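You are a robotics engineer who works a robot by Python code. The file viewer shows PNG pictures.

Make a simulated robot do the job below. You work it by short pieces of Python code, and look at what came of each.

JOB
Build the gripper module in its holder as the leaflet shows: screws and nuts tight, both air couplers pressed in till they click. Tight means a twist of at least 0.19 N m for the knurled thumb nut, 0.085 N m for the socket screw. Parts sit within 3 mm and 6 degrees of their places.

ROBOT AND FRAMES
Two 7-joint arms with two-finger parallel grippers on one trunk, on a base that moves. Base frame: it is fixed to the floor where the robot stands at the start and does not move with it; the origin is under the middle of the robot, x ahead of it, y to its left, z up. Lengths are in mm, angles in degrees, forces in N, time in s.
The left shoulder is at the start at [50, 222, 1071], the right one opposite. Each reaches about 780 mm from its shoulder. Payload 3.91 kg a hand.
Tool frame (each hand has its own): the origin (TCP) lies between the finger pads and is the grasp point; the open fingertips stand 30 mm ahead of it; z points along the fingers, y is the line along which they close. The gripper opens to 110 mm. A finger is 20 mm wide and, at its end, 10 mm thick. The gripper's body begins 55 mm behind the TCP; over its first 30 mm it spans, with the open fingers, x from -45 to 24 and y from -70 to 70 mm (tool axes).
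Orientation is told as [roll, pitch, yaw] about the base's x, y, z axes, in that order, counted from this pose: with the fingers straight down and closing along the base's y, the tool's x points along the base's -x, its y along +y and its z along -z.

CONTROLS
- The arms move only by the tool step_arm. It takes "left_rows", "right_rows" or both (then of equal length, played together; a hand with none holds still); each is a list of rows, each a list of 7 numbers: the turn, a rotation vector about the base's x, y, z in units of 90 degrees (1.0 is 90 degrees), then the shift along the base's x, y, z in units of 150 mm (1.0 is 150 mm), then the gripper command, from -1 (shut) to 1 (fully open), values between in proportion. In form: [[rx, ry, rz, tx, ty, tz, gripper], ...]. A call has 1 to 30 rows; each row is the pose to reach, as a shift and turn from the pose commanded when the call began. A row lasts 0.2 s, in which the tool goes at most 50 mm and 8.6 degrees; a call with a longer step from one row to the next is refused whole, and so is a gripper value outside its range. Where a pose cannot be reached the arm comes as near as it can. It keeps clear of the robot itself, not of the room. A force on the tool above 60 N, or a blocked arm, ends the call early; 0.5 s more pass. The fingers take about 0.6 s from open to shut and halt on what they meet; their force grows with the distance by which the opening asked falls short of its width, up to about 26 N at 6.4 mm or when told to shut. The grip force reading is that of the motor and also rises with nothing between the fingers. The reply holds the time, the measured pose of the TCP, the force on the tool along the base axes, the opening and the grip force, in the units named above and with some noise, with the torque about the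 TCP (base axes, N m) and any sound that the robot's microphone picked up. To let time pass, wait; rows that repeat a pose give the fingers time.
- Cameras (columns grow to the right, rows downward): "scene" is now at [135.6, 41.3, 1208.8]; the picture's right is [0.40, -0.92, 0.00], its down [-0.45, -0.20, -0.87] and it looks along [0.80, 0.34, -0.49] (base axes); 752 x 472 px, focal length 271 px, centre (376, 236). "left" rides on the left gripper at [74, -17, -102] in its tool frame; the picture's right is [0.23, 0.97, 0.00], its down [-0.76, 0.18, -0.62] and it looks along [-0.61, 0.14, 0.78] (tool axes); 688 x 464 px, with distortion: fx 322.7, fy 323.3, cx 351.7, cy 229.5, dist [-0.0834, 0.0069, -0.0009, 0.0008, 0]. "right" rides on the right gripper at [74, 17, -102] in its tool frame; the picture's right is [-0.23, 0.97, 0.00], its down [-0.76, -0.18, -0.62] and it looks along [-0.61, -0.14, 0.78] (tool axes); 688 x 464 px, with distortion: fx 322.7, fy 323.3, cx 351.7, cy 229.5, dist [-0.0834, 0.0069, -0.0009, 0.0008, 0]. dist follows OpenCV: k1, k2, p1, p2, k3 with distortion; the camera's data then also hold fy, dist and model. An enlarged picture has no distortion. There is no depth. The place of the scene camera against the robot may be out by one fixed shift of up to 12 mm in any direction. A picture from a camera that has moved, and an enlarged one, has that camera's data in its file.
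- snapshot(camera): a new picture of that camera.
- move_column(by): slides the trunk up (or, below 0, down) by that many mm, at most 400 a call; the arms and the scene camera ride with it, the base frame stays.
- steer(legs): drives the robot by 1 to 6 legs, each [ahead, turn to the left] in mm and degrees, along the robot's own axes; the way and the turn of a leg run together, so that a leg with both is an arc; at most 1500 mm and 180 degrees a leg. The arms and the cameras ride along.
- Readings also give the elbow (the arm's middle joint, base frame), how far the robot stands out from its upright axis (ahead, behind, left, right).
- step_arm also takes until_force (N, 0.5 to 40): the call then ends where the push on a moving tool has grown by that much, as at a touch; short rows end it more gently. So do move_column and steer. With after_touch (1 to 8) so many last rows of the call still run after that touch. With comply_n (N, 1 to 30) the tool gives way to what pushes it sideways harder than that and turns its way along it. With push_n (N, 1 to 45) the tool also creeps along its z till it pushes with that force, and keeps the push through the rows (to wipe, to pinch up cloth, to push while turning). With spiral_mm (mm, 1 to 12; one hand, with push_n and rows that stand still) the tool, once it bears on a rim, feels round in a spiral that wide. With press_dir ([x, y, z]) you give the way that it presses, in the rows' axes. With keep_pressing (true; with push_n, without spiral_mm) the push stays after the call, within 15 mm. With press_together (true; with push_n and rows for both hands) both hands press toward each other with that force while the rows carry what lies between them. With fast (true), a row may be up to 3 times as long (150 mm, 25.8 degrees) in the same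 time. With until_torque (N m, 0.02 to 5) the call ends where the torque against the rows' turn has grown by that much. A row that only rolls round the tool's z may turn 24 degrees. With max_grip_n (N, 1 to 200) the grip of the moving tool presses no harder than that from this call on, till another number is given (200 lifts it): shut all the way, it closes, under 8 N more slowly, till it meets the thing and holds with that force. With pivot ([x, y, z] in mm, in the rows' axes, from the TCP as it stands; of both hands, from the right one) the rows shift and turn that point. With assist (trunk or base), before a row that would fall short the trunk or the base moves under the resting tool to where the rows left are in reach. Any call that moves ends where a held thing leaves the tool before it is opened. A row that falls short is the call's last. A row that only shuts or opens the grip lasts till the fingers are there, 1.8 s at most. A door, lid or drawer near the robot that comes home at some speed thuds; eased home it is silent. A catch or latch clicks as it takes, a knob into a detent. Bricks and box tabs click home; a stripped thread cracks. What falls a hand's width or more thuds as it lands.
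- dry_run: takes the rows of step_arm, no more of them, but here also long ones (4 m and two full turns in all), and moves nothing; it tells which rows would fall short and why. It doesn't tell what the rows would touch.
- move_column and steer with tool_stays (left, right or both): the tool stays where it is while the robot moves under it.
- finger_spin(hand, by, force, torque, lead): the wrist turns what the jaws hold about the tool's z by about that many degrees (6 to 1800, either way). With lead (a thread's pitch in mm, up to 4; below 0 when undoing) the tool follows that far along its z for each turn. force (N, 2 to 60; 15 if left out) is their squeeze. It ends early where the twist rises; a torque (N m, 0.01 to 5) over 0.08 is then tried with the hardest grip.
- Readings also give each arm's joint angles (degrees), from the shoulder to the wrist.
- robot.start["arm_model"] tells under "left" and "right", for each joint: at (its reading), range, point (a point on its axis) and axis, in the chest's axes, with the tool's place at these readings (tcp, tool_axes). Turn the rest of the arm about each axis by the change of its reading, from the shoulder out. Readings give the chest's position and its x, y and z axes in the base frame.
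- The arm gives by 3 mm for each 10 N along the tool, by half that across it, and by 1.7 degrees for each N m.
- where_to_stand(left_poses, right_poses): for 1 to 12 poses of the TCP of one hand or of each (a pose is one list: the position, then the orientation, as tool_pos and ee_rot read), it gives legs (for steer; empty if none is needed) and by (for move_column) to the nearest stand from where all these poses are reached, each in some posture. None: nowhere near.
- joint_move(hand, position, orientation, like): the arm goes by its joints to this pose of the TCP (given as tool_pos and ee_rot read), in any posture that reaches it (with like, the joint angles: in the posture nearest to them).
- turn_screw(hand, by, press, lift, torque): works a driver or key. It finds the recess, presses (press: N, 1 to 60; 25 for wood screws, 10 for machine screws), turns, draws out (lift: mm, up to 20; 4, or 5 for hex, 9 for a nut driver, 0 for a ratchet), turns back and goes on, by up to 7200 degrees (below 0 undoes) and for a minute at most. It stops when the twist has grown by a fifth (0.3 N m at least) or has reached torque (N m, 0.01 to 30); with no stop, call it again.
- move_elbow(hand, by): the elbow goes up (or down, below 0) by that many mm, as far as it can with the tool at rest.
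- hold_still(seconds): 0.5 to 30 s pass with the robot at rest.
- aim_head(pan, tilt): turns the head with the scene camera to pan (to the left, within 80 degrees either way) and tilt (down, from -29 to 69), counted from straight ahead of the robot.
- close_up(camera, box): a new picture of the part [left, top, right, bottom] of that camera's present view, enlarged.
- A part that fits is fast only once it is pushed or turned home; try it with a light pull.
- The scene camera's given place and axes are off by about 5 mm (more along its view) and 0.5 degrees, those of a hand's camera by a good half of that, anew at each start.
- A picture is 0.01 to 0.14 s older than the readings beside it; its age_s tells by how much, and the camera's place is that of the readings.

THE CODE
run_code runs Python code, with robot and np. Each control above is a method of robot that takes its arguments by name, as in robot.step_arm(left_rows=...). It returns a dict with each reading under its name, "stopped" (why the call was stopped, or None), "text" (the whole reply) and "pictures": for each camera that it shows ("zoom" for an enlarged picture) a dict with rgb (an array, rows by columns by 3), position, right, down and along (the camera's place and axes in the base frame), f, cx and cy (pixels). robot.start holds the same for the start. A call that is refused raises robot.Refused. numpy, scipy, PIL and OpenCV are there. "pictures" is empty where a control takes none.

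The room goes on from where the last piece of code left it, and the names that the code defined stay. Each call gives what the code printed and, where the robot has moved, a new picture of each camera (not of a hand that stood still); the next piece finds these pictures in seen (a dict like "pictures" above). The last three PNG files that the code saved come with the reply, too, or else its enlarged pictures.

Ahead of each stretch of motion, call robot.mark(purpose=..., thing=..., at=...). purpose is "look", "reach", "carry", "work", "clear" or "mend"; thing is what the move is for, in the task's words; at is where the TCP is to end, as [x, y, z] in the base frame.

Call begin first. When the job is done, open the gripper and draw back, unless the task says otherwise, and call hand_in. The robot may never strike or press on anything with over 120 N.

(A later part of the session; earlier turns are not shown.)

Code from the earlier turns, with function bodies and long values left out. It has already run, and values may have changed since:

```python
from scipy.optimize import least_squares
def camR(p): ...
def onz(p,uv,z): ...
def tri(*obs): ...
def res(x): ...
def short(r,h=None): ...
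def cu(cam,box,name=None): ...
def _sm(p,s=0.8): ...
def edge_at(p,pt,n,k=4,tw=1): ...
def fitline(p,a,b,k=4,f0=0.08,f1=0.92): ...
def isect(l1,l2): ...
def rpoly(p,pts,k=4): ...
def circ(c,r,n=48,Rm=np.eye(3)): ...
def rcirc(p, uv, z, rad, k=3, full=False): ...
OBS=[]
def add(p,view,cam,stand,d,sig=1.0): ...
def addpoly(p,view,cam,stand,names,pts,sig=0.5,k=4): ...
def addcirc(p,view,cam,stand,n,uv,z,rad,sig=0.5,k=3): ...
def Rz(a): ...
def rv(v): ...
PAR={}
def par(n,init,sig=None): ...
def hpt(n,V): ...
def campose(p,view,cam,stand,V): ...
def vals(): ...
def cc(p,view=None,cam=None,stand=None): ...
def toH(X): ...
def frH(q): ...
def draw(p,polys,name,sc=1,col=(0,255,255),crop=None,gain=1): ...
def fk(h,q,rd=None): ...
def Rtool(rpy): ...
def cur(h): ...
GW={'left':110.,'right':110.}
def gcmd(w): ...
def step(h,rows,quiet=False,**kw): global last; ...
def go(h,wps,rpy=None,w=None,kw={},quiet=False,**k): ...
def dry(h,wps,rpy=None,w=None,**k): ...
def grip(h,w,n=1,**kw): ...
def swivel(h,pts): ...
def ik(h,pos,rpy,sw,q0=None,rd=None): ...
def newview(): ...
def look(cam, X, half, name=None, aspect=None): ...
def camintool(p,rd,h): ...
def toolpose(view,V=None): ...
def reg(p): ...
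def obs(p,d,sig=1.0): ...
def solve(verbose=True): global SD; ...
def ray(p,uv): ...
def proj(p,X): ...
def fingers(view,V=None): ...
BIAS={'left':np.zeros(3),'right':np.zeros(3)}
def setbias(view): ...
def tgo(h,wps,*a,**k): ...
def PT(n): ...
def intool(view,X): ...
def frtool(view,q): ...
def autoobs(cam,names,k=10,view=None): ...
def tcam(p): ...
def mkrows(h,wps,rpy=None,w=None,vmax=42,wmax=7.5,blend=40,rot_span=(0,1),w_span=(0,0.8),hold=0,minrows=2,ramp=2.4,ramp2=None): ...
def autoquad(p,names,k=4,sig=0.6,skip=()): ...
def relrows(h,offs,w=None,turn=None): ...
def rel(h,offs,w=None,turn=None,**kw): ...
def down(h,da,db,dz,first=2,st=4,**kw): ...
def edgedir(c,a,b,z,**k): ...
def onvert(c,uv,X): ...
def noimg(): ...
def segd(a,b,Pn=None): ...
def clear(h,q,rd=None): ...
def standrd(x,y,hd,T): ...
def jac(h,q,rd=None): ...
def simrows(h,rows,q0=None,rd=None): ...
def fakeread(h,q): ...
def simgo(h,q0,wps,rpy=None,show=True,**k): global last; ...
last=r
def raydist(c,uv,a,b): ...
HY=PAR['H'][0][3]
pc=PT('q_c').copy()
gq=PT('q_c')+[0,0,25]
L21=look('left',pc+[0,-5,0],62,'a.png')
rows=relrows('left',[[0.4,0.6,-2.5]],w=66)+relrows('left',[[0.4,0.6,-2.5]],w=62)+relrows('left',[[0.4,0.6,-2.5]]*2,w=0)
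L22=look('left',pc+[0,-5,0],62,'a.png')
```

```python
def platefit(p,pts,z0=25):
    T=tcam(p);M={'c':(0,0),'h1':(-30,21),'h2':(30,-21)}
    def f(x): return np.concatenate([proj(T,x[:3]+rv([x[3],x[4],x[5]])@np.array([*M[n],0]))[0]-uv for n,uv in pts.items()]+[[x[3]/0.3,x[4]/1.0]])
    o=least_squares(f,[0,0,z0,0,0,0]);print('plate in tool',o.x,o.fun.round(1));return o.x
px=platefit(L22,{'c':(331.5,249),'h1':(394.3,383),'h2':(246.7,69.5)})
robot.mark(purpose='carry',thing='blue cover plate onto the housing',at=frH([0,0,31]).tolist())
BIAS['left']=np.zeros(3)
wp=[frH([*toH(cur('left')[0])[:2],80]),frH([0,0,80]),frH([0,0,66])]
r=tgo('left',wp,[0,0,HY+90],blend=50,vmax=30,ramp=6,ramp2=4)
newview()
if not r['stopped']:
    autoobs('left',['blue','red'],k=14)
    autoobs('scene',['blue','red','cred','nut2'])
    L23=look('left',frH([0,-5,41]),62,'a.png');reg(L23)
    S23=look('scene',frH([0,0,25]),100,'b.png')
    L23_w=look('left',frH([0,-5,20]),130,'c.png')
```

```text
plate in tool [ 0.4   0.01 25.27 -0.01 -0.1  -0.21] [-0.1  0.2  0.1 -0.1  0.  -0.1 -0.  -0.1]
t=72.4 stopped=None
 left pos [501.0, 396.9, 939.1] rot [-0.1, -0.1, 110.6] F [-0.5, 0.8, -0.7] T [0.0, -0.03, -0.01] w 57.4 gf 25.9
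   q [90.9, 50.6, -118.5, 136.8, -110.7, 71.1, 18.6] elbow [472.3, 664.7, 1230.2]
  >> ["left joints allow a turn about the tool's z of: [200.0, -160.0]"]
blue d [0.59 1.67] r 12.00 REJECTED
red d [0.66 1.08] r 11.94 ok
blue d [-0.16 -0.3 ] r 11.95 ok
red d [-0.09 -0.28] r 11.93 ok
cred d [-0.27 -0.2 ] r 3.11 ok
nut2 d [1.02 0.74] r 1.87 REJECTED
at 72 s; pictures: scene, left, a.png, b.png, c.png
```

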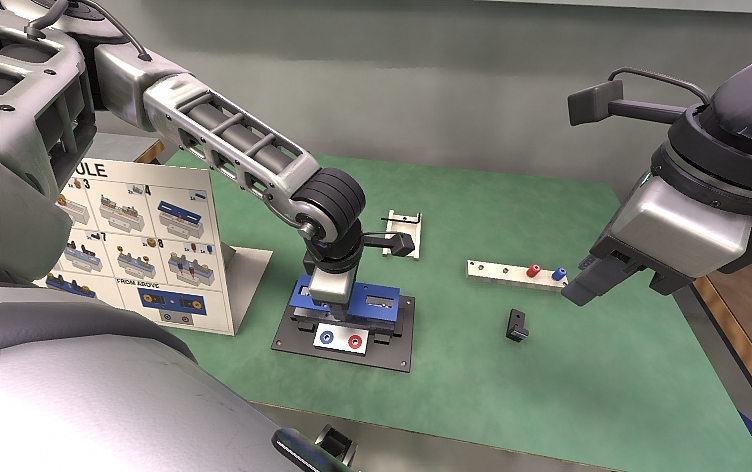

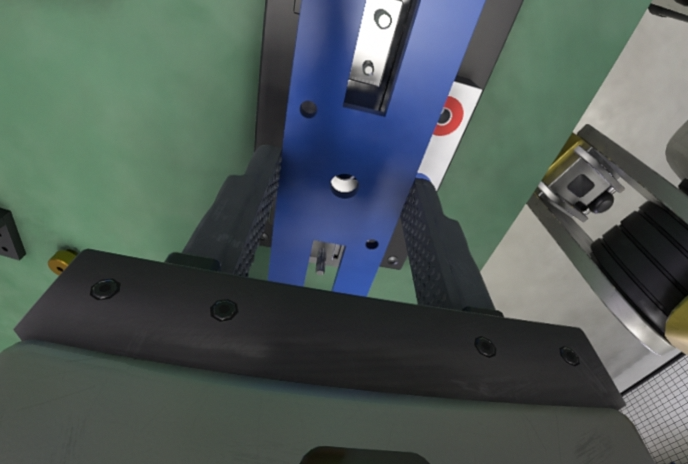

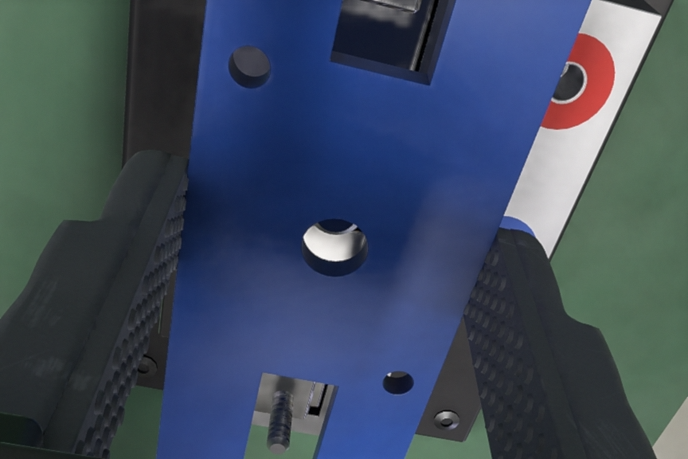

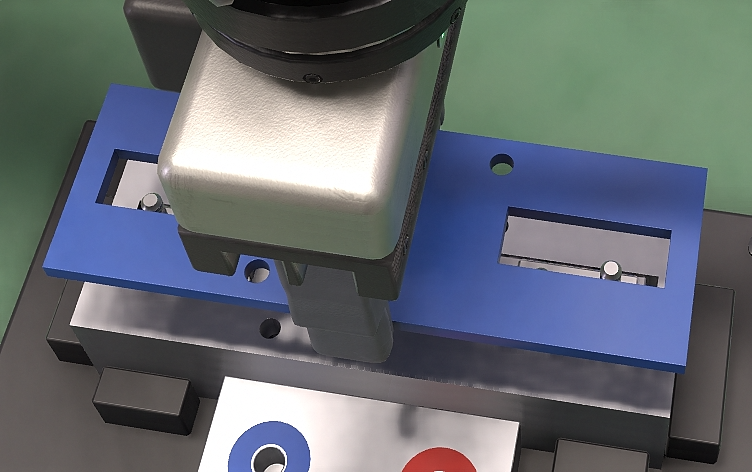

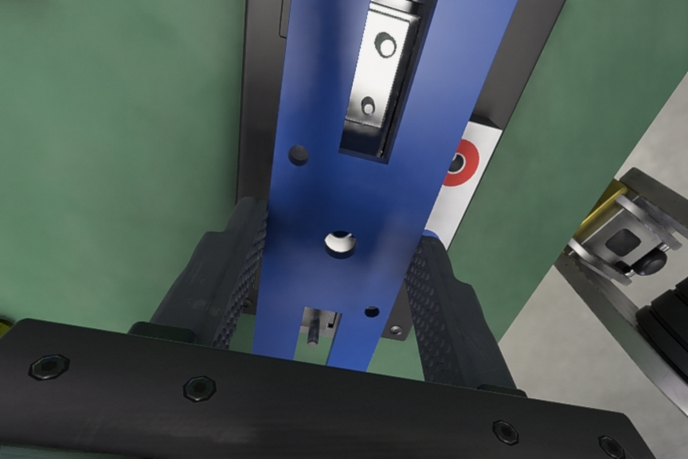

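```python
autoobs('scene',['h1'])
L23_s=look('left',frH([0,-57,22]),22,'a.png')
obs(L23,{'p_fr':(661,16),'sc_fl':(447,420)},1.2)
obs(L23_w,{'studR':(387.5,47),'pinR':(368,108)},0.8)
obs(S23,{'studR':(611,269),'c_fl':(70,323),'c_fr':(669,418)},1.2)
solve(['v_L23','H'])
A=cc(S23);B=cc(L23)
qq=rpoly(S23,[(43,267),(686,365),(708,168),(110,84)],k=3);print(qq)
MP={'fl':(-29,88),'fr':(-29,-88),'br':(29,-88),'bl':(29,88),'c':(0,0),'h1':(-21,30),'h2':(21,-30)}
def fitpose(items,x0,prior=None):
    def f(x):
        Rm=rv(x[3:]);return np.concatenate([proj(c,frH(x[:3]+Rm@np.array(m,float)))[0]-uv for c,m,uv in items]+([x[3:5]/prior] if prior else []))
    o=least_squares(f,x0,loss='soft_l1');print('pose (a,b,z,ra,rb,rz)',o.x,'res',o.fun.round(1));return o.x
its=[(A,(*MP[n],0),u) for n,u in zip(['fl','fr','br','bl','h1','h2'],list(qq)+[(257,271),(502,164.5)])]
x=fitpose(its,[0,0,41,0,0,0])
its2=[(B,(*MP[n],0),u) for n,u in [('c',(335,247.3)),('h1',(398,382.3)),('h2',(250,66))]]
x=fitpose(its+its2,[0,0,41,0,0,0])
px=platefit(L23,{'c':(335,247.3),'h1':(398,382.3),'h2':(250,66)})
print(toH(frtool('L23',px[:3])),toH(toolpose('L23')[0]),last['chest position'])
```

```text
h1 d [-0.21 -0.31] r 3.05 ok
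rms 0.48816201266091463
H [499.32 399.29 873.46  20.7 ] +- [0.18 0.17 0.48 0.04]
v_L23 [-0.36 -1.13  0.35  0.01 -0.02  0.02] +- [0.38 0.39 0.47 0.05 0.05 0.05]
L17 true-reading [-0.22  0.61 -0.03]
L18 true-reading [-0.7  -0.95  0.13]
L20 true-reading [ 0.74 -0.55 -0.05]
L21 true-reading [-0.36 -0.2   0.4 ]
L22 true-reading [ 0.25 -0.41 -0.25]
L23 true-reading [-0.77  0.82  0.31]
[array([ 41.48, 266.69]), array([685.33, 365.62]), array([707.3 , 167.84]), array([110.38,  82.49])]
pose (a,b,z,ra,rb,rz) [ 0.04 -2.12 40.65  0.32  0.08  0.1 ] res [ 0.2  0.   0.3  0.2 -0.   0.2  0.   0.1 -0.1 -0.2 -0.5 -0.3]
pose (a,b,z,ra,rb,rz) [ 0.25 -2.05 40.26  0.42  0.14  0.12] res [ 0.4 -0.3  0.1 -0.1 -0.4  0.3  0.2 -0.   0.1 -0.4 -0.6 -0.3  0.2 -0.2  0.7 -0.3 -0.   0.3]
plate in tool [ 0.51 -0.02 25.22 -0.   -0.06 -0.06] [-0.1  0.1  0.  -0.1  0.  -0.  -0.  -0.1]
[ 0.33 -2.25 40.73] [ 0.29 -1.79 65.95] [230.1, 218.0, 1236.6]
at 72 s; pictures: a.png
```

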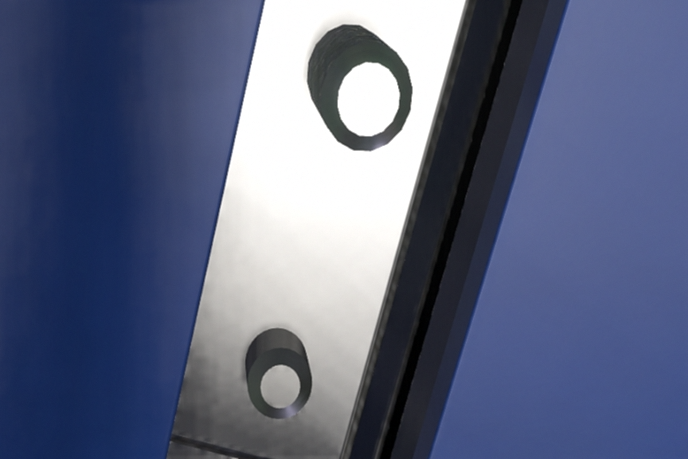

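```python
r=rel('left',[[-0.2,2.2,-3],[-0.2,2.2,-7],[-0.2,2.2,-10]])
newview()
autoobs('scene',['blue','red','cred'])
S24=look('scene',frH([0,0,22]),100,'b.png')
solve([])
def platepose(p,x0):
    A=cc(p);pr=proj(A,[frH(np.array(x0)+[*MP[n],0]) for n in ['fl','fr','br','bl']]);qq=rpoly(p,pr,k=9);qq=rpoly(p,qq,k=3)
    return fitpose([(A,(*MP[n],0),u) for n,u in zip(['fl','fr','br','bl'],qq)],[*x0,0,0,0],prior=0.4)
x=platepose(S24,[0,0,30.5]);print(last['chest position'])
```

```text
t=73.4 stopped=None
 left pos [499.5, 400.9, 930.0] rot [-0.1, -0.1, 110.6] F [-0.9, -0.8, -1.3] T [0.01, 0.02, 0.0] w 57.4 gf 26.2
   q [89.5, 50.8, -119.3, 136.2, -112.6, 70.3, 18.4] elbow [469.0, 668.7, 1224.3]
  >> ["left joints allow a turn about the tool's z of: [200.0, -160.0]"]
blue d [-0.13 -0.29] r 11.95 ok
red d [-0.02 -0.25] r 11.92 ok
cred d [-0.18 -0.13] r 3.11 ok
rms 0.48651578868390216
L17 true-reading [-0.22  0.61 -0.03]
L18 true-reading [-0.7  -0.95  0.13]
L20 true-reading [ 0.74 -0.55 -0.05]
L21 true-reading [-0.36 -0.2   0.4 ]
L22 true-reading [ 0.25 -0.41 -0.25]
L23 true-reading [-0.77  0.82  0.31]
pose (a,b,z,ra,rb,rz) [ 0.23  0.48 32.12  0.09  0.06  0.06] res [-0.1  0.4 -0.3 -0.1  0.3 -0.   0.2 -0.2  0.2  0.1]
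[229.9, 218.0, 1236.5]
at 73 s; pictures: scene, left, b.png
```

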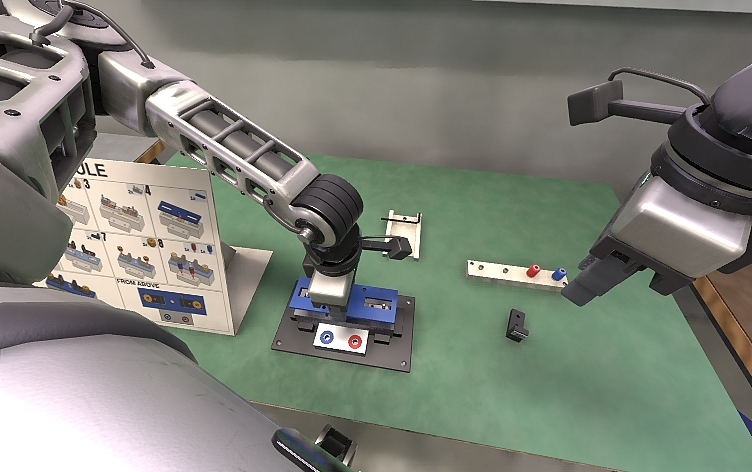

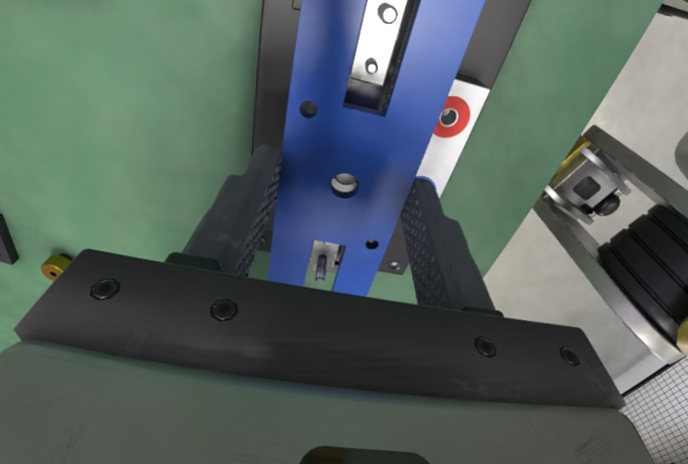

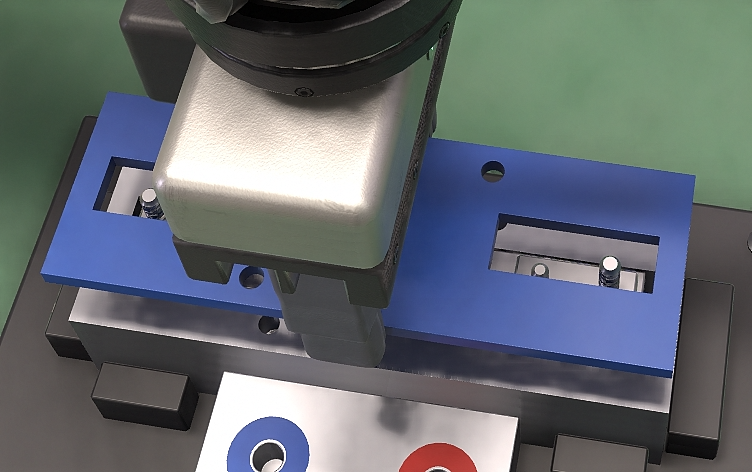

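```python
r=down('left',0,-0.3,27,first=1.5,st=3.2,until_force=6)
print(toH(cur('left')[0]))
newview()
autoobs('scene',['blue','red','cred'])
S25=look('scene',frH([0,0,6]),100,'b.png')
L25=look('left',frH([0,-5,6]),62,'a.png')
solve([])
x=platepose(S25,[0,0,6]);print(last['chest position'])
```

```text
t=75.5 stopped=None
 left pos [500.1, 400.6, 904.1] rot [-0.1, -0.1, 110.6] F [-1.1, 1.6, 3.5] T [0.07, -0.01, 0.08] w 57.4 gf 25.9
   q [85.6, 49.5, -120.7, 133.3, -116.9, 68.3, 18.9] elbow [474.4, 664.1, 1208.9]
  >> ["left joints allow a turn about the tool's z of: [200.0, -160.0]"]
[ 1.19  0.95 30.64]
blue d [-0.2  -0.15] r 11.94 ok
red d [-0.08 -0.13] r 11.92 ok
cred d [-0.16 -0.09] r 3.12 ok
rms 0.4849350320375657
L17 true-reading [-0.21  0.61 -0.03]
L18 true-reading [-0.7  -0.95  0.13]
L20 true-reading [ 0.74 -0.55 -0.05]
L21 true-reading [-0.36 -0.2   0.4 ]
L22 true-reading [ 0.25 -0.41 -0.25]
L23 true-reading [-0.77  0.82  0.31]
pose (a,b,z,ra,rb,rz) [-1.97 -0.1   9.21 -0.31 -0.47  0.02] res [ 0.3 -4.6  0.3 -0.8  0.2  2.9 -2.2  1.2 -0.8 -1.2]
[229.8, 218.0, 1236.6]
at 76 s; pictures: scene, left, b.png, a.png
```

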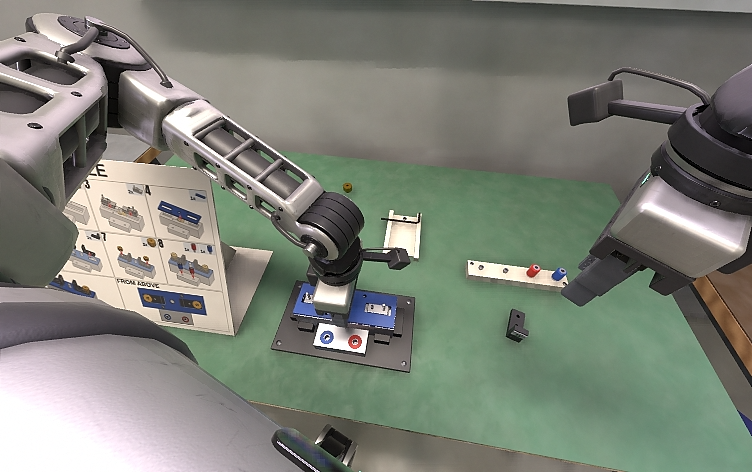

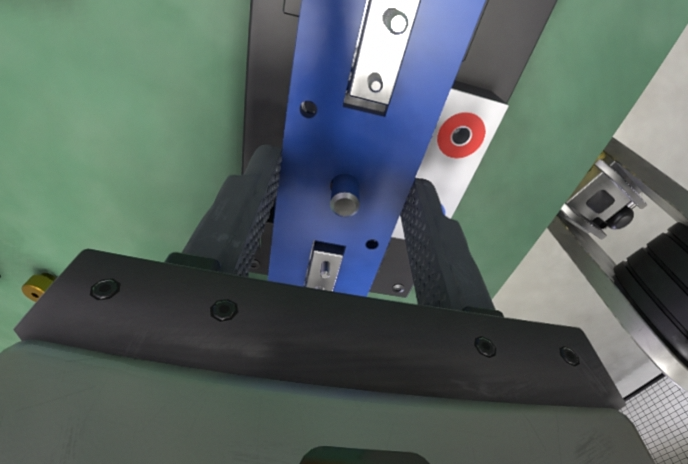

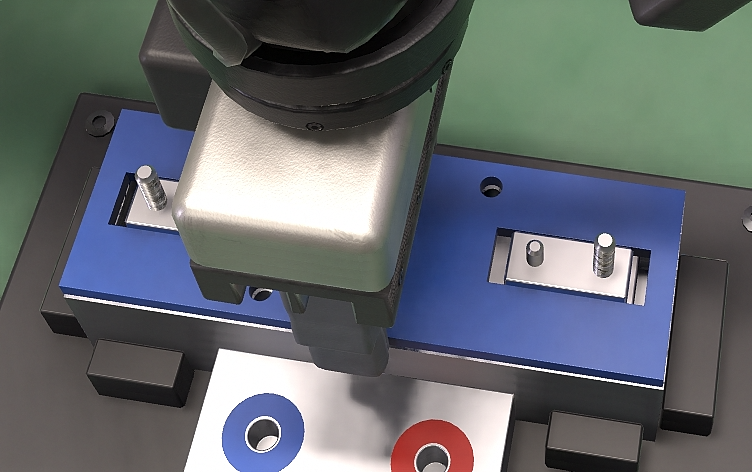

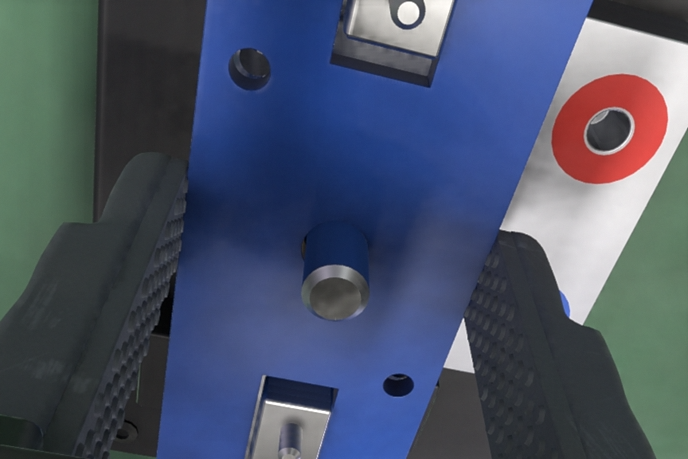

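```python
A=cc(S25);H0=PAR['H'][0][2]
qq=rpoly(S25,[(59,286),(665,379),(685,191),(121,109)],k=2)
for u in qq: print(u,toH(onz(A,u,H0+6)))
q,rr,C=rcirc(A,(491,187),H0+6,3.3,2,full=True);print(toH(C),rr)
autoobs('left',['red'],k=14);obs(L25,{'studR':proj(cc(L25),PT('studR'))[0]},1e3);OBS.pop()
L25_s=look('left',frH([10,-50,12]),42,'a.png')
S25_z=look('scene',frH([0,-50,6]),30,'b.png')
px=platefit(L25,{'h1':(398,384.5),'h2':(250,69)})
```

```text
[ 58.02 285.49] [-28.29  88.46   6.  ]
[664.47 379.93] [-28.3  -88.07   6.  ]
[686.06 190.19] [ 29.7  -88.01   6.  ]
[121.36 108.67] [29.62 88.49  6.  ]
[ 21.73 -29.68   6.  ] 3.3789103877085855
red d [ 0.99 -0.94] r 11.92 ok
plate in tool [ 0.29 -0.02 25.48 -0.    0.   -0.08] [ 0.  0.  0.  0. -0.  0.]
at 76 s; pictures: a.png, b.png
```

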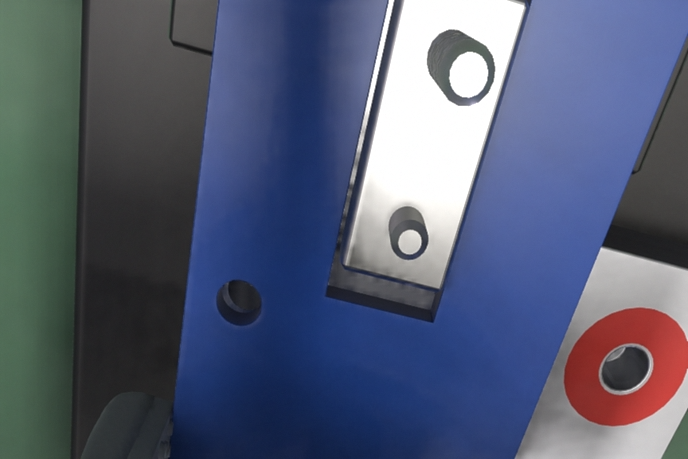

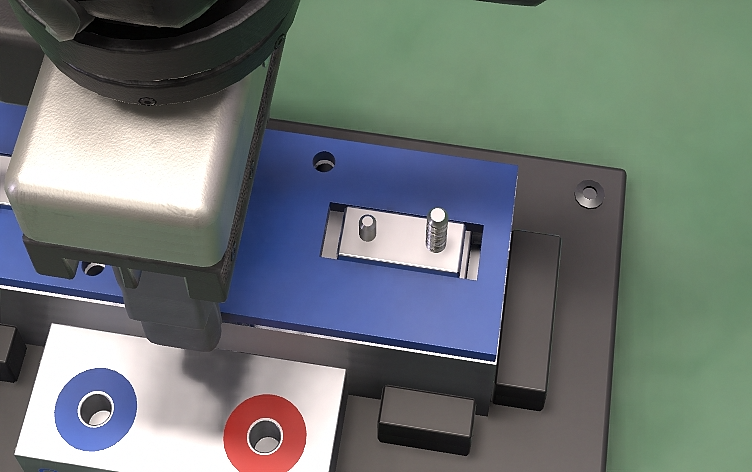

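```python
r=rel('left',[[-0.4,-0.15,1.2],[-0.8,-0.25,1.2],[-0.8,-0.25,1.2]])
newview()
autoobs('scene',['blue','red','cred'])
S26=look('scene',frH([0,0,6]),100,'b.png')
solve([])
A=cc(S26)
pr=proj(A,[frH([*MP[n],6]) for n in ['fl','fr','br','bl']]);qq=rpoly(S26,pr,k=2)
for u in qq: print(u,toH(onz(A,u,H0+6)))
q,rr,C=rcirc(A,proj(A,frH([21,-30,6]))[0],H0+6,3.3,3,full=True);print(toH(C),rr)
```

```text
t=76.2 stopped=None
 left pos [499.3, 399.3, 904.5] rot [-0.1, -0.1, 110.6] F [-0.2, 0.8, -0.3] T [-0.01, -0.01, 0.01] w 57.4 gf 26.3
   q [85.6, 49.4, -120.7, 133.5, -117.0, 68.4, 19.1] elbow [474.4, 664.1, 1208.9]
  >> ["left joints allow a turn about the tool's z of: [200.0, -160.0]"]
blue d [-0.07 -0.22] r 11.94 ok
red d [ 0.   -0.18] r 11.93 ok
cred d [-0.11 -0.1 ] r 3.11 ok
rms 0.4834903356602148
L18 true-reading [-0.65 -0.91  0.07]
L20 true-reading [ 0.75 -0.51 -0.07]
L21 true-reading [-0.34 -0.15  0.37]
L22 true-reading [ 0.22 -0.35 -0.25]
L23 true-reading [-0.71  0.85  0.27]
L25 true-reading [-0.39 -0.55  0.32]
[ 58.11 287.2 ] [-28.84  88.2    6.05]
[664.45 381.96] [-28.93 -88.01   6.05]
[686.35 191.73] [ 29.08 -88.02   6.05]
[121.54 109.93] [29.08 88.24  6.05]
[ 21.16 -29.96   6.05] 3.385276131878072
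at 76 s; pictures: scene, b.png
```

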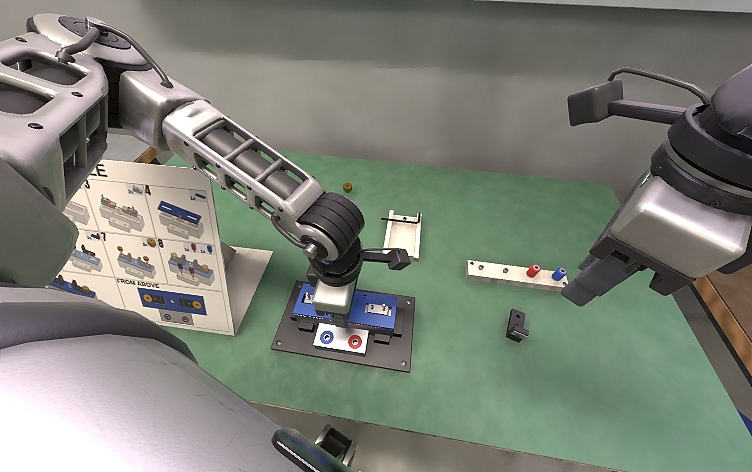

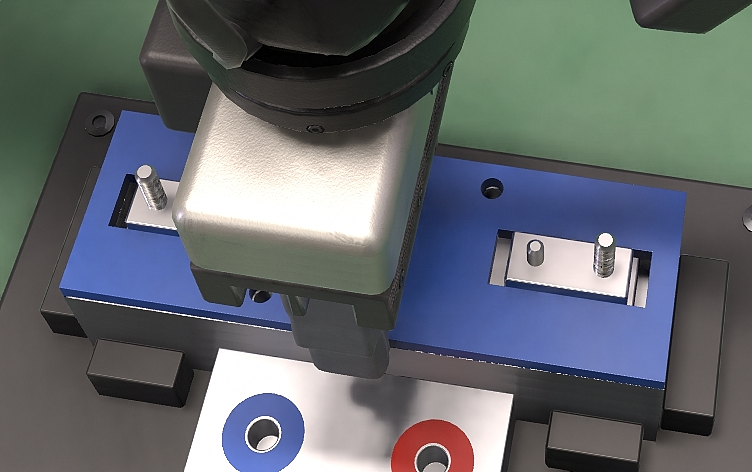

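```python
def both(lr,rr,**kw):
    global last
    n=max(len(lr),len(rr));lr=lr+[lr[-1]]*(n-len(lr));rr=rr+[rr[-1]]*(n-len(rr))
    print(robot.dry_run(left_rows=lr,right_rows=rr)['text'])
    r=robot.step_arm(left_rows=lr,right_rows=rr,**kw);last=r;GW['left']=(lr[-1][6]+1)*55;GW['right']=(rr[-1][6]+1)*55;short(r);return r
BIAS['left']=np.zeros(3);BIAS['right']=np.zeros(3)
s1=PT('scr1').copy();gs=s1+[0,0,30-5.2]
wl=[frH([0,0,85]),PT('j1b')*[1,1,0]+[0,0,975]]
wr=[gs+[0,0,80],gs+[0,0,18]]
ql=simgo('left',None,wl,[0,0,103.6],blend=22);qr=simgo('right',None,wr,[0,0,-77],blend=40)
assert min(clear('left',q).min() for q in ql)>90
robot.mark(purpose='clear',thing='cover plate, seated',at=frH([0,0,85]).tolist())
r=grip('left',70,quiet=True)
robot.mark(purpose='reach',thing='first socket screw (step 5)',at=gs.tolist())
r=both(mkrows('left',wl,[0,0,103.6],44,blend=22,w_span=(0.3,0.9),vmax=36),mkrows('right',wr,[0,0,-77],24,blend=40,vmax=36,ramp2=3.5))
newview()
autoobs('scene',['blue','red','cblue']);autoobs('right',['cred','cblue'])
R27=look('right',s1+[0,0,0],45,'a.png');reg(R27)
S27=look('scene',s1+[0,0,5],60,'b.png')
S27_h=look('scene',frH([0,0,6]),100,'c.png')
```

```text
[ 4.  4. 81.] [  93.   53. -117.  138. -107.   72.   15.] sw 12 m 6 [164. 146. 206.]
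   [74. 44. 90.] [  98.   63. -117.  128. -100.   72.   -8.] sw 13 m 16 [182. 136. 171.]
   [146.  84.  94.] [  99.   66. -117.  114.  -94.   72.  -28.] sw 14 m 30 [188. 121. 141.]
   [217. 125.  98.] [  99.   65. -116.   96.  -88.   72.  -46.] sw 15 m 31 [187. 125. 149.]
   [283. 162. 101.] [  96.   60. -114.   76.  -82.   73.  -63.] sw 17 m 33 [178. 140. 190.]
   [298. 171. 102.] [  95.   58. -113.   70.  -81.   73.  -67.] sw 17 m 34 [174. 142. 202.]
   [   2. -260.  215.] [ 109.   29. -102.  115.  -76.   81.    6.] sw 15 m 29 [685. 527. 483.]
   [  59. -258.  159.] [ 101.   23. -106.  101.  -82.   77.   -8.] sw 15 m 38 [685. 498. 471.]
   [ 116. -255.  103.] [  93.   14. -108.   83.  -85.   74.  -25.] sw 15 m 37 [683. 481. 472.]
   [ 138. -254.   35.] [  85.    9. -110.   71.  -88.   69.  -38.] sw 15 m 32 [665. 474. 474.]
   [ 138. -254.   19.] [  83.    8. -111.   69.  -89.   67.  -40.] sw 15 m 31 [661. 474. 474.]
  >> ["left joints allow a turn about the tool's z of: [200.0, -160.0]"]
every row is in reach
t=80.1 stopped=None
 left pos [719.4, 664.6, 974.9] rot [0.3, 0.2, 103.7] F [-0.4, 0.2, 0.7] T [-0.04, 0.01, 0.0] w 44.5 gf 0.1
   q [94.9, 57.8, -112.5, 70.1, -80.8, 73.9, -67.3] elbow [442.3, 690.7, 1244.9]
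 right pos [720.4, 212.5, 891.2] rot [0.0, -0.1, -77.3] F [0.3, 1.0, -0.2] T [0.0, 0.03, 0.02] w 25.5 gf 0.1
   q [82.3, 8.1, -109.6, 68.4, -89.7, 68.1, -39.6] elbow [580.9, -17.8, 1188.9]
blue d [-0.06 -0.16] r 11.95 ok
red d [ 0.02 -0.14] r 11.94 ok
cblue d [-0.12 -0.03] r 3.12 ok
cred d [ 0. -0.] r 3.13 REJECTED
cblue d [0. 0.] r 3.13 REJECTED
at 80 s; pictures: scene, right, left, a.png, b.png, c.png
```

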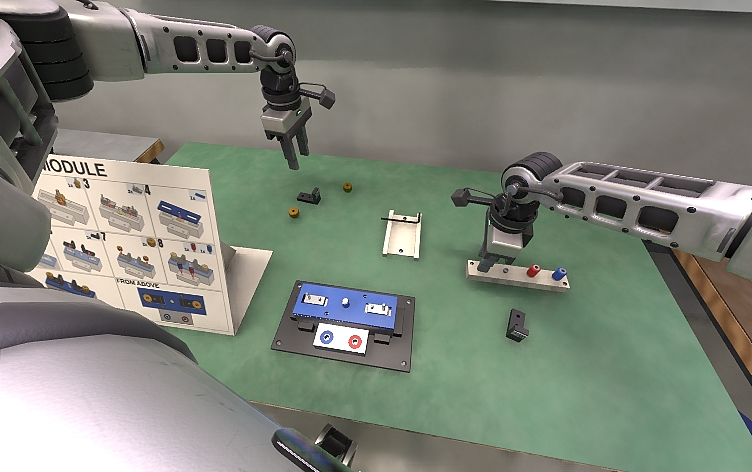

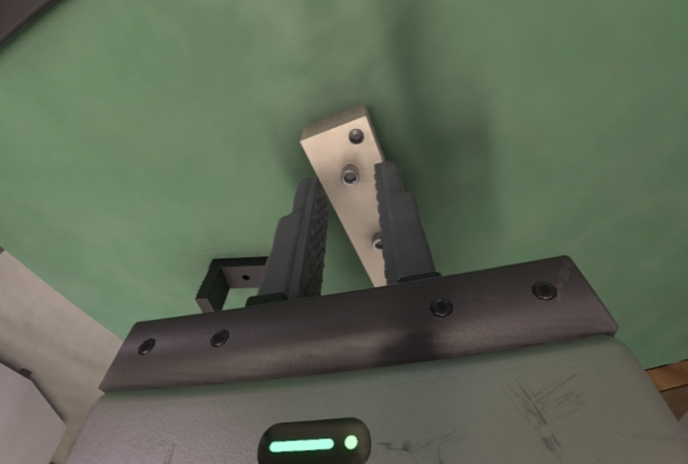

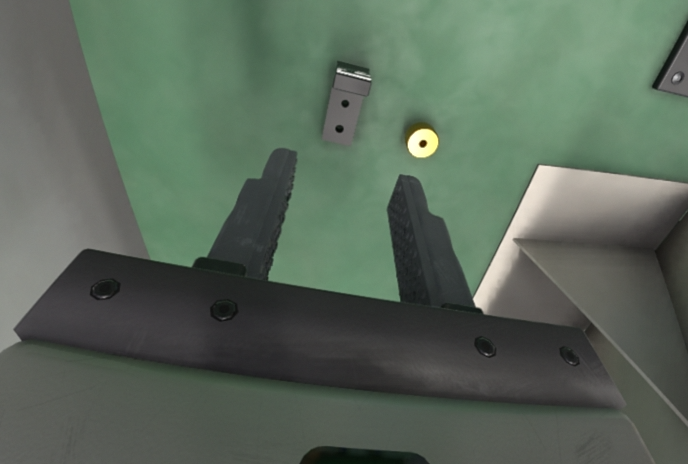

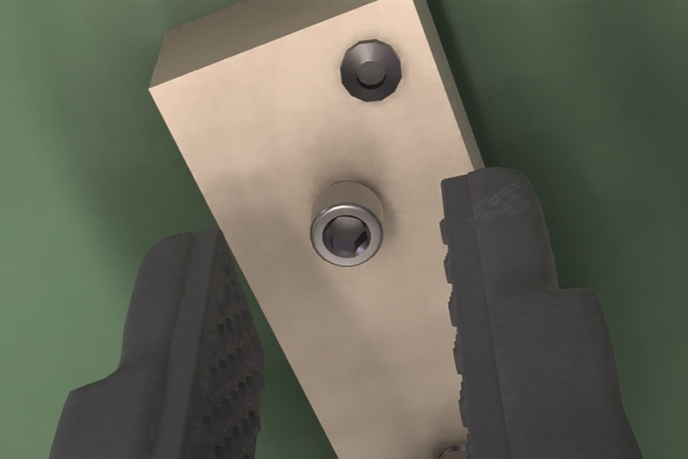

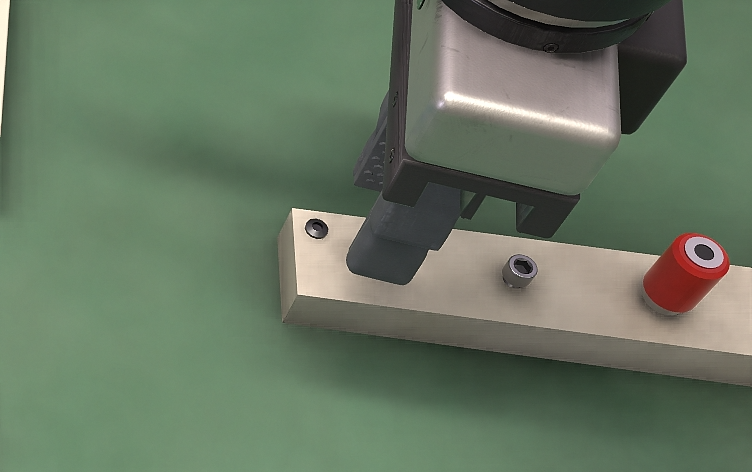

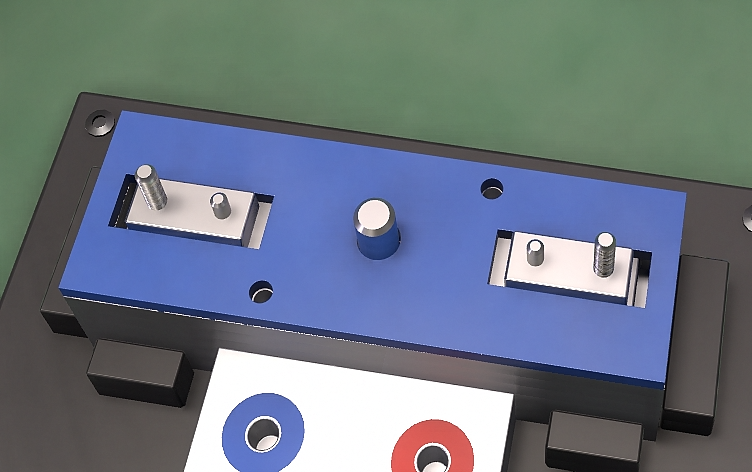

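```python
obs(R27,{'scr1':(346.7,236.5),'r_fl':(148,89),'rs1':(371,73),('R27',1,-1):(222,227),('R27',1,1):(441,179)},1.2)
obs(S27,{'r_fl':(297,294),'r_bl':(291,208),'rs1':(317,227),'scr2':(522,266),'cred':(704,251)},1.0)
solve(['X_scr','X_r_','v_R27'])
A=cc(S27_h);H0=PAR['H'][0][2]
for ab in [(21,-30),(-21,30)]:
    q,rr,C=rcirc(A,proj(A,frH([*ab,6]))[0],H0+6,3.3,3,full=True);print('plate hole',toH(C),rr)
print('studs',toH(onz(A,(146,171),H0+28.4)),toH(onz(A,(605,239.5),H0+28.4)))
setbias('R27');s1=PT('scr1').copy();gs=s1+[0,0,30-5.0];print(intool('R27',s1))
r=tgo('right',[gs+[0,0,9],gs],vmax=9,blend=5)
newview()
R28=look('right',s1+[0,0,0],45,'a.png');reg(R28)
```

```text
rms 0.4810476167824329
X_scr1 [720.03 210.17 848.54] +- [0.24 0.24 0.53]
X_scr2 [737.79 163.48 848.43] +- [0.27 0.26 0.54]
X_r_fl [694.32 227.27 839.68] +- [0.27 0.24 0.55]
X_r_fr [765.17  40.28 840.04] +- [0.36 0.37 0.58]
X_r_bl [727.93 240.08 839.77] +- [0.27 0.24 0.56]
X_r_br [798.96  52.65 839.34] +- [0.34 0.45 0.63]
v_R27 [-0.04 -0.09 -0.74 -0.   -0.02 -0.04] +- [0.44 0.44 0.5  0.05 0.05 0.05]
L20 true-reading [ 0.75 -0.52 -0.08]
L21 true-reading [-0.35 -0.17  0.37]
L22 true-reading [ 0.22 -0.36 -0.25]
L23 true-reading [-0.72  0.85  0.26]
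L25 true-reading [-0.39 -0.56  0.32]
R27 true-reading [-0.02  0.08  0.19]
plate hole [ 20.96 -29.92   6.  ] 3.396173871510505
plate hole [-21.04  30.18   6.  ] 3.3936785305812456
studs [ 0.4 66.7 28.4] [  0.26 -66.62  28.4 ]
bias right [-0.02  0.08  0.19]
[-2.21 -0.85 42.86]
t=81.2 stopped=None
 right pos [719.9, 209.9, 874.0] rot [-0.1, -0.1, -77.3] F [0.9, 0.2, -0.4] T [0.0, 0.06, -0.01] w 25.5 gf 0.0
   q [80.3, 7.7, -110.3, 66.6, -90.6, 66.6, -40.3] elbow [579.3, -12.8, 1180.4]
  >> ["right joints allow a turn about the tool's z of: [210.0, -130.0]"]
at 81 s; pictures: scene, right, a.png
```

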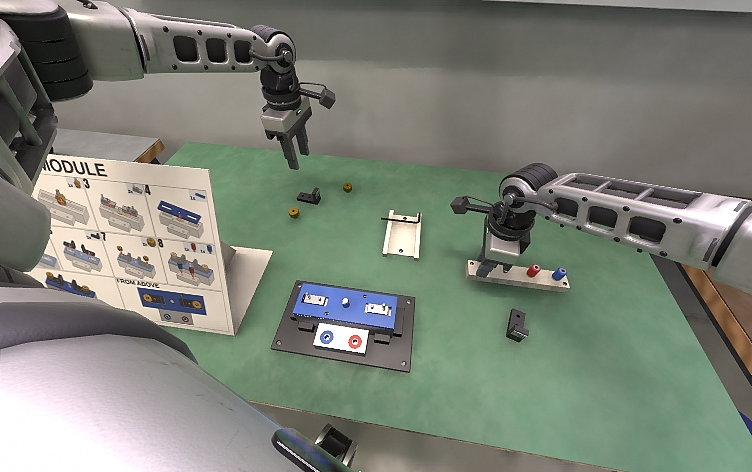

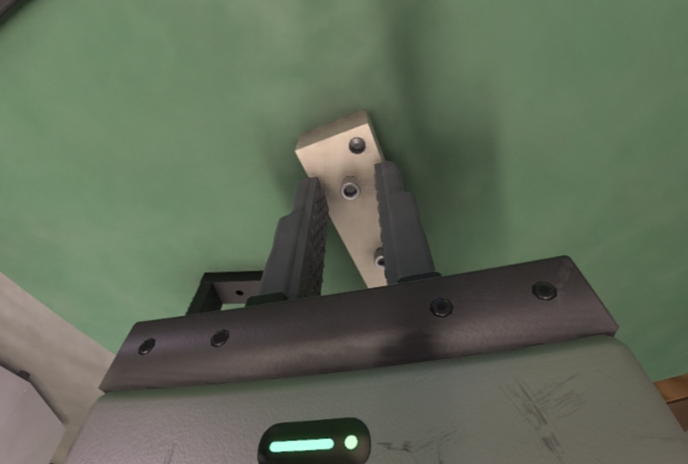

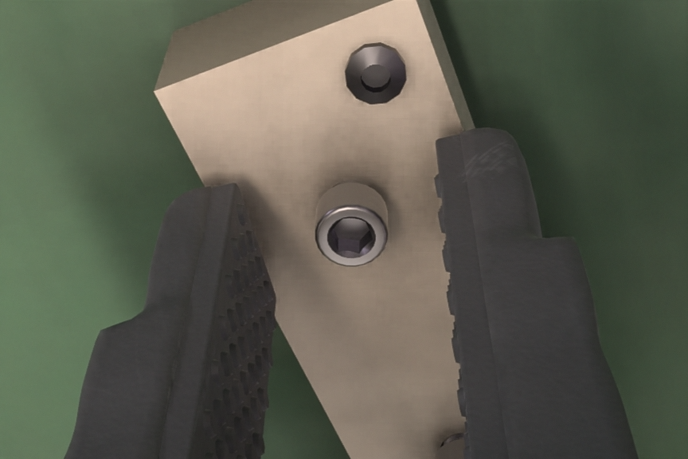

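```python
obs(R28,{'scr1':(351.5,236.5),'r_fl':(153,91),'rs1':(375.5,76),('R28',1,-1):(238,182),('R28',1,1):(435,139)},1.2)
solve([]);e=intool('R28',PT('scr1'));print('screw in tool',e)
assert abs(e[0])<0.6 and abs(e[1])<0.6 and 24<e[2]<26.2
r=grip('right',0,2)
newview();R29=look('right',s1,30,'c.png');reg(R29)
assert 8.5<r['right_gripper_width']<10.6
robot.mark(purpose='carry',thing='first socket screw to the front hole of the plate',at=frH([-21,30,44]).tolist())
BIAS['right']=np.zeros(3)
wp=[frH([*toH(cur('right')[0])[:2],92]),frH([-21,30,92]),frH([-21,30,62])]
qr=simgo('right',None,wp,[0,0,-77],blend=32)
r=tgo('right',wp,[0,0,-77],blend=45,vmax=32,ramp=7,ramp2=4)
newview()
if not r['stopped']:
    autoobs('right',['blue','red'],k=14)
    autoobs('scene',['blue','red','cred'])
    R30=look('right',frH([-21,30,20]),45,'a.png');reg(R30)
    S30=look('scene',frH([-21,30,15]),70,'b.png')
```

```text
rms 0.479393191334625
L21 true-reading [-0.36 -0.16  0.37]
L22 true-reading [ 0.21 -0.36 -0.25]
L23 true-reading [-0.73  0.84  0.26]
L25 true-reading [-0.41 -0.56  0.32]
R27 true-reading [-0.05  0.11  0.23]
R28 true-reading [ 0.26 -0.17 -0.04]
screw in tool [ 0.52  0.02 25.41]
t=81.9 stopped=None
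 right pos [719.9, 209.9, 873.9] rot [-0.1, -0.2, -76.7] F [-0.4, -0.1, 0.7] T [-0.03, -0.04, 0.02] w 8.3 gf 26.5
   q [80.3, 7.7, -110.3, 66.6, -90.6, 66.6, -40.8] elbow [582.3, -15.7, 1177.7]
  >> ["right joints allow a turn about the tool's z of: [210.0, -130.0]"]
Traceback (most recent call last):
  File "code62", line 7, in <module>
    assert 8.5<r['right_gripper_width']<10.6
           ^^^^^^^^^^^^^^^^^^^^^^^^^^^^^^^^^
AssertionError
at 82 s; pictures: scene, right, c.png
```

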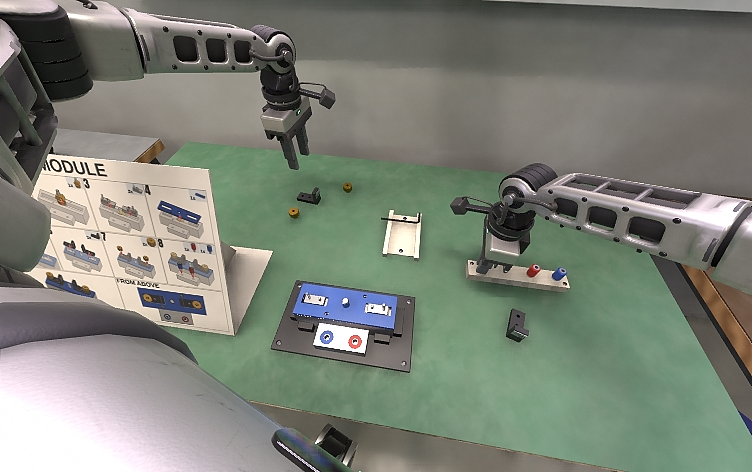

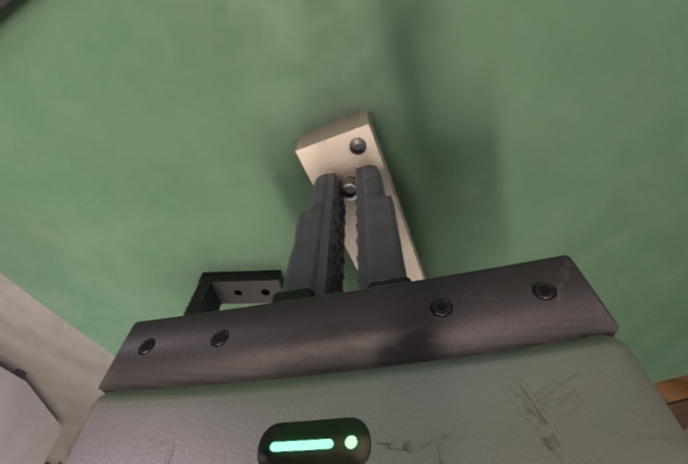

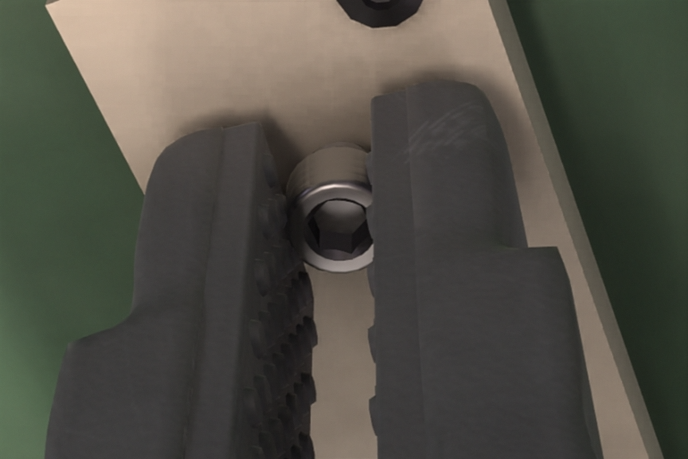

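```python
robot.mark(purpose='carry',thing='first socket screw to the front hole of the plate',at=frH([-21,30,44]).tolist())
BIAS['right']=np.zeros(3)
wp=[frH([*toH(cur('right')[0])[:2],92]),frH([-21,29.5,92]),frH([-21,29.5,62])]
qr=simgo('right',None,wp,[0,0,-77],blend=45)
r=tgo('right',wp,[0,0,-77],blend=45,vmax=32,ramp=7,ramp2=4)
newview()
if not r['stopped']:
    autoobs('right',['blue','red'],k=14)
    autoobs('scene',['blue','red','cred'])
    R30=look('right',frH([-21,30,20]),45,'a.png');reg(R30)
    S30=look('scene',frH([-21,30,15]),70,'b.png')
    R30_w=look('right',frH([-10,30,10]),110,'c.png')
```

```text
[ 139. -256.   50.] [  86.   10. -108.   72.  -88.   71.  -39.] sw 13 m 33 [669. 477. 475.]
   [ 112. -207.   92.] [  91.    8. -106.   82.  -87.   74.  -28.] sw 13 m 31 [668. 432. 424.]
   [  72. -137.   92.] [  91.    1. -106.   87.  -88.   74.  -15.] sw 12 m 24 [641. 364. 350.]
   [ 33. -67.  92.] [  90.   -9. -105.   89.  -89.   74.   -4.] sw 12 m 14 [591. 303. 277.]
   [-6.  3. 91.] [  89.  -20. -105.   85.  -90.   75.    4.] sw 10 m 3 [534. 252. 208.]
   [-21.  29.  62.] [  85.  -26. -108.   81.  -92.   73.    6.] sw 10 m -3 [505. 227. 180.]
   [-21.  29.  62.] [  85.  -26. -108.   81.  -92.   73.    6.] sw 10 m -3 [505. 227. 180.]
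t=85.9 stopped=None
 right pos [468.2, 418.6, 935.3] rot [-0.1, 0.3, -77.3] F [0.1, -0.1, 0.3] T [0.02, 0.0, 0.0] w 8.3 gf 25.7
   q [76.3, -23.4, -101.9, 81.2, -101.5, 81.7, 5.6] elbow [541.6, 140.7, 1172.5]
  >> ["right joints allow a turn about the tool's z of: [170.0, -170.0]"]
blue d [0.8 0.2] r 11.93 ok
red d [0.62 0.3 ] r 12.05 ok
blue d [0.14 0.16] r 11.96 ok
red d [0.25 0.1 ] r 11.95 ok
cred d [ 0. -0.] r 3.13 REJECTED
at 86 s; pictures: scene, right, a.png, b.png, c.png
```

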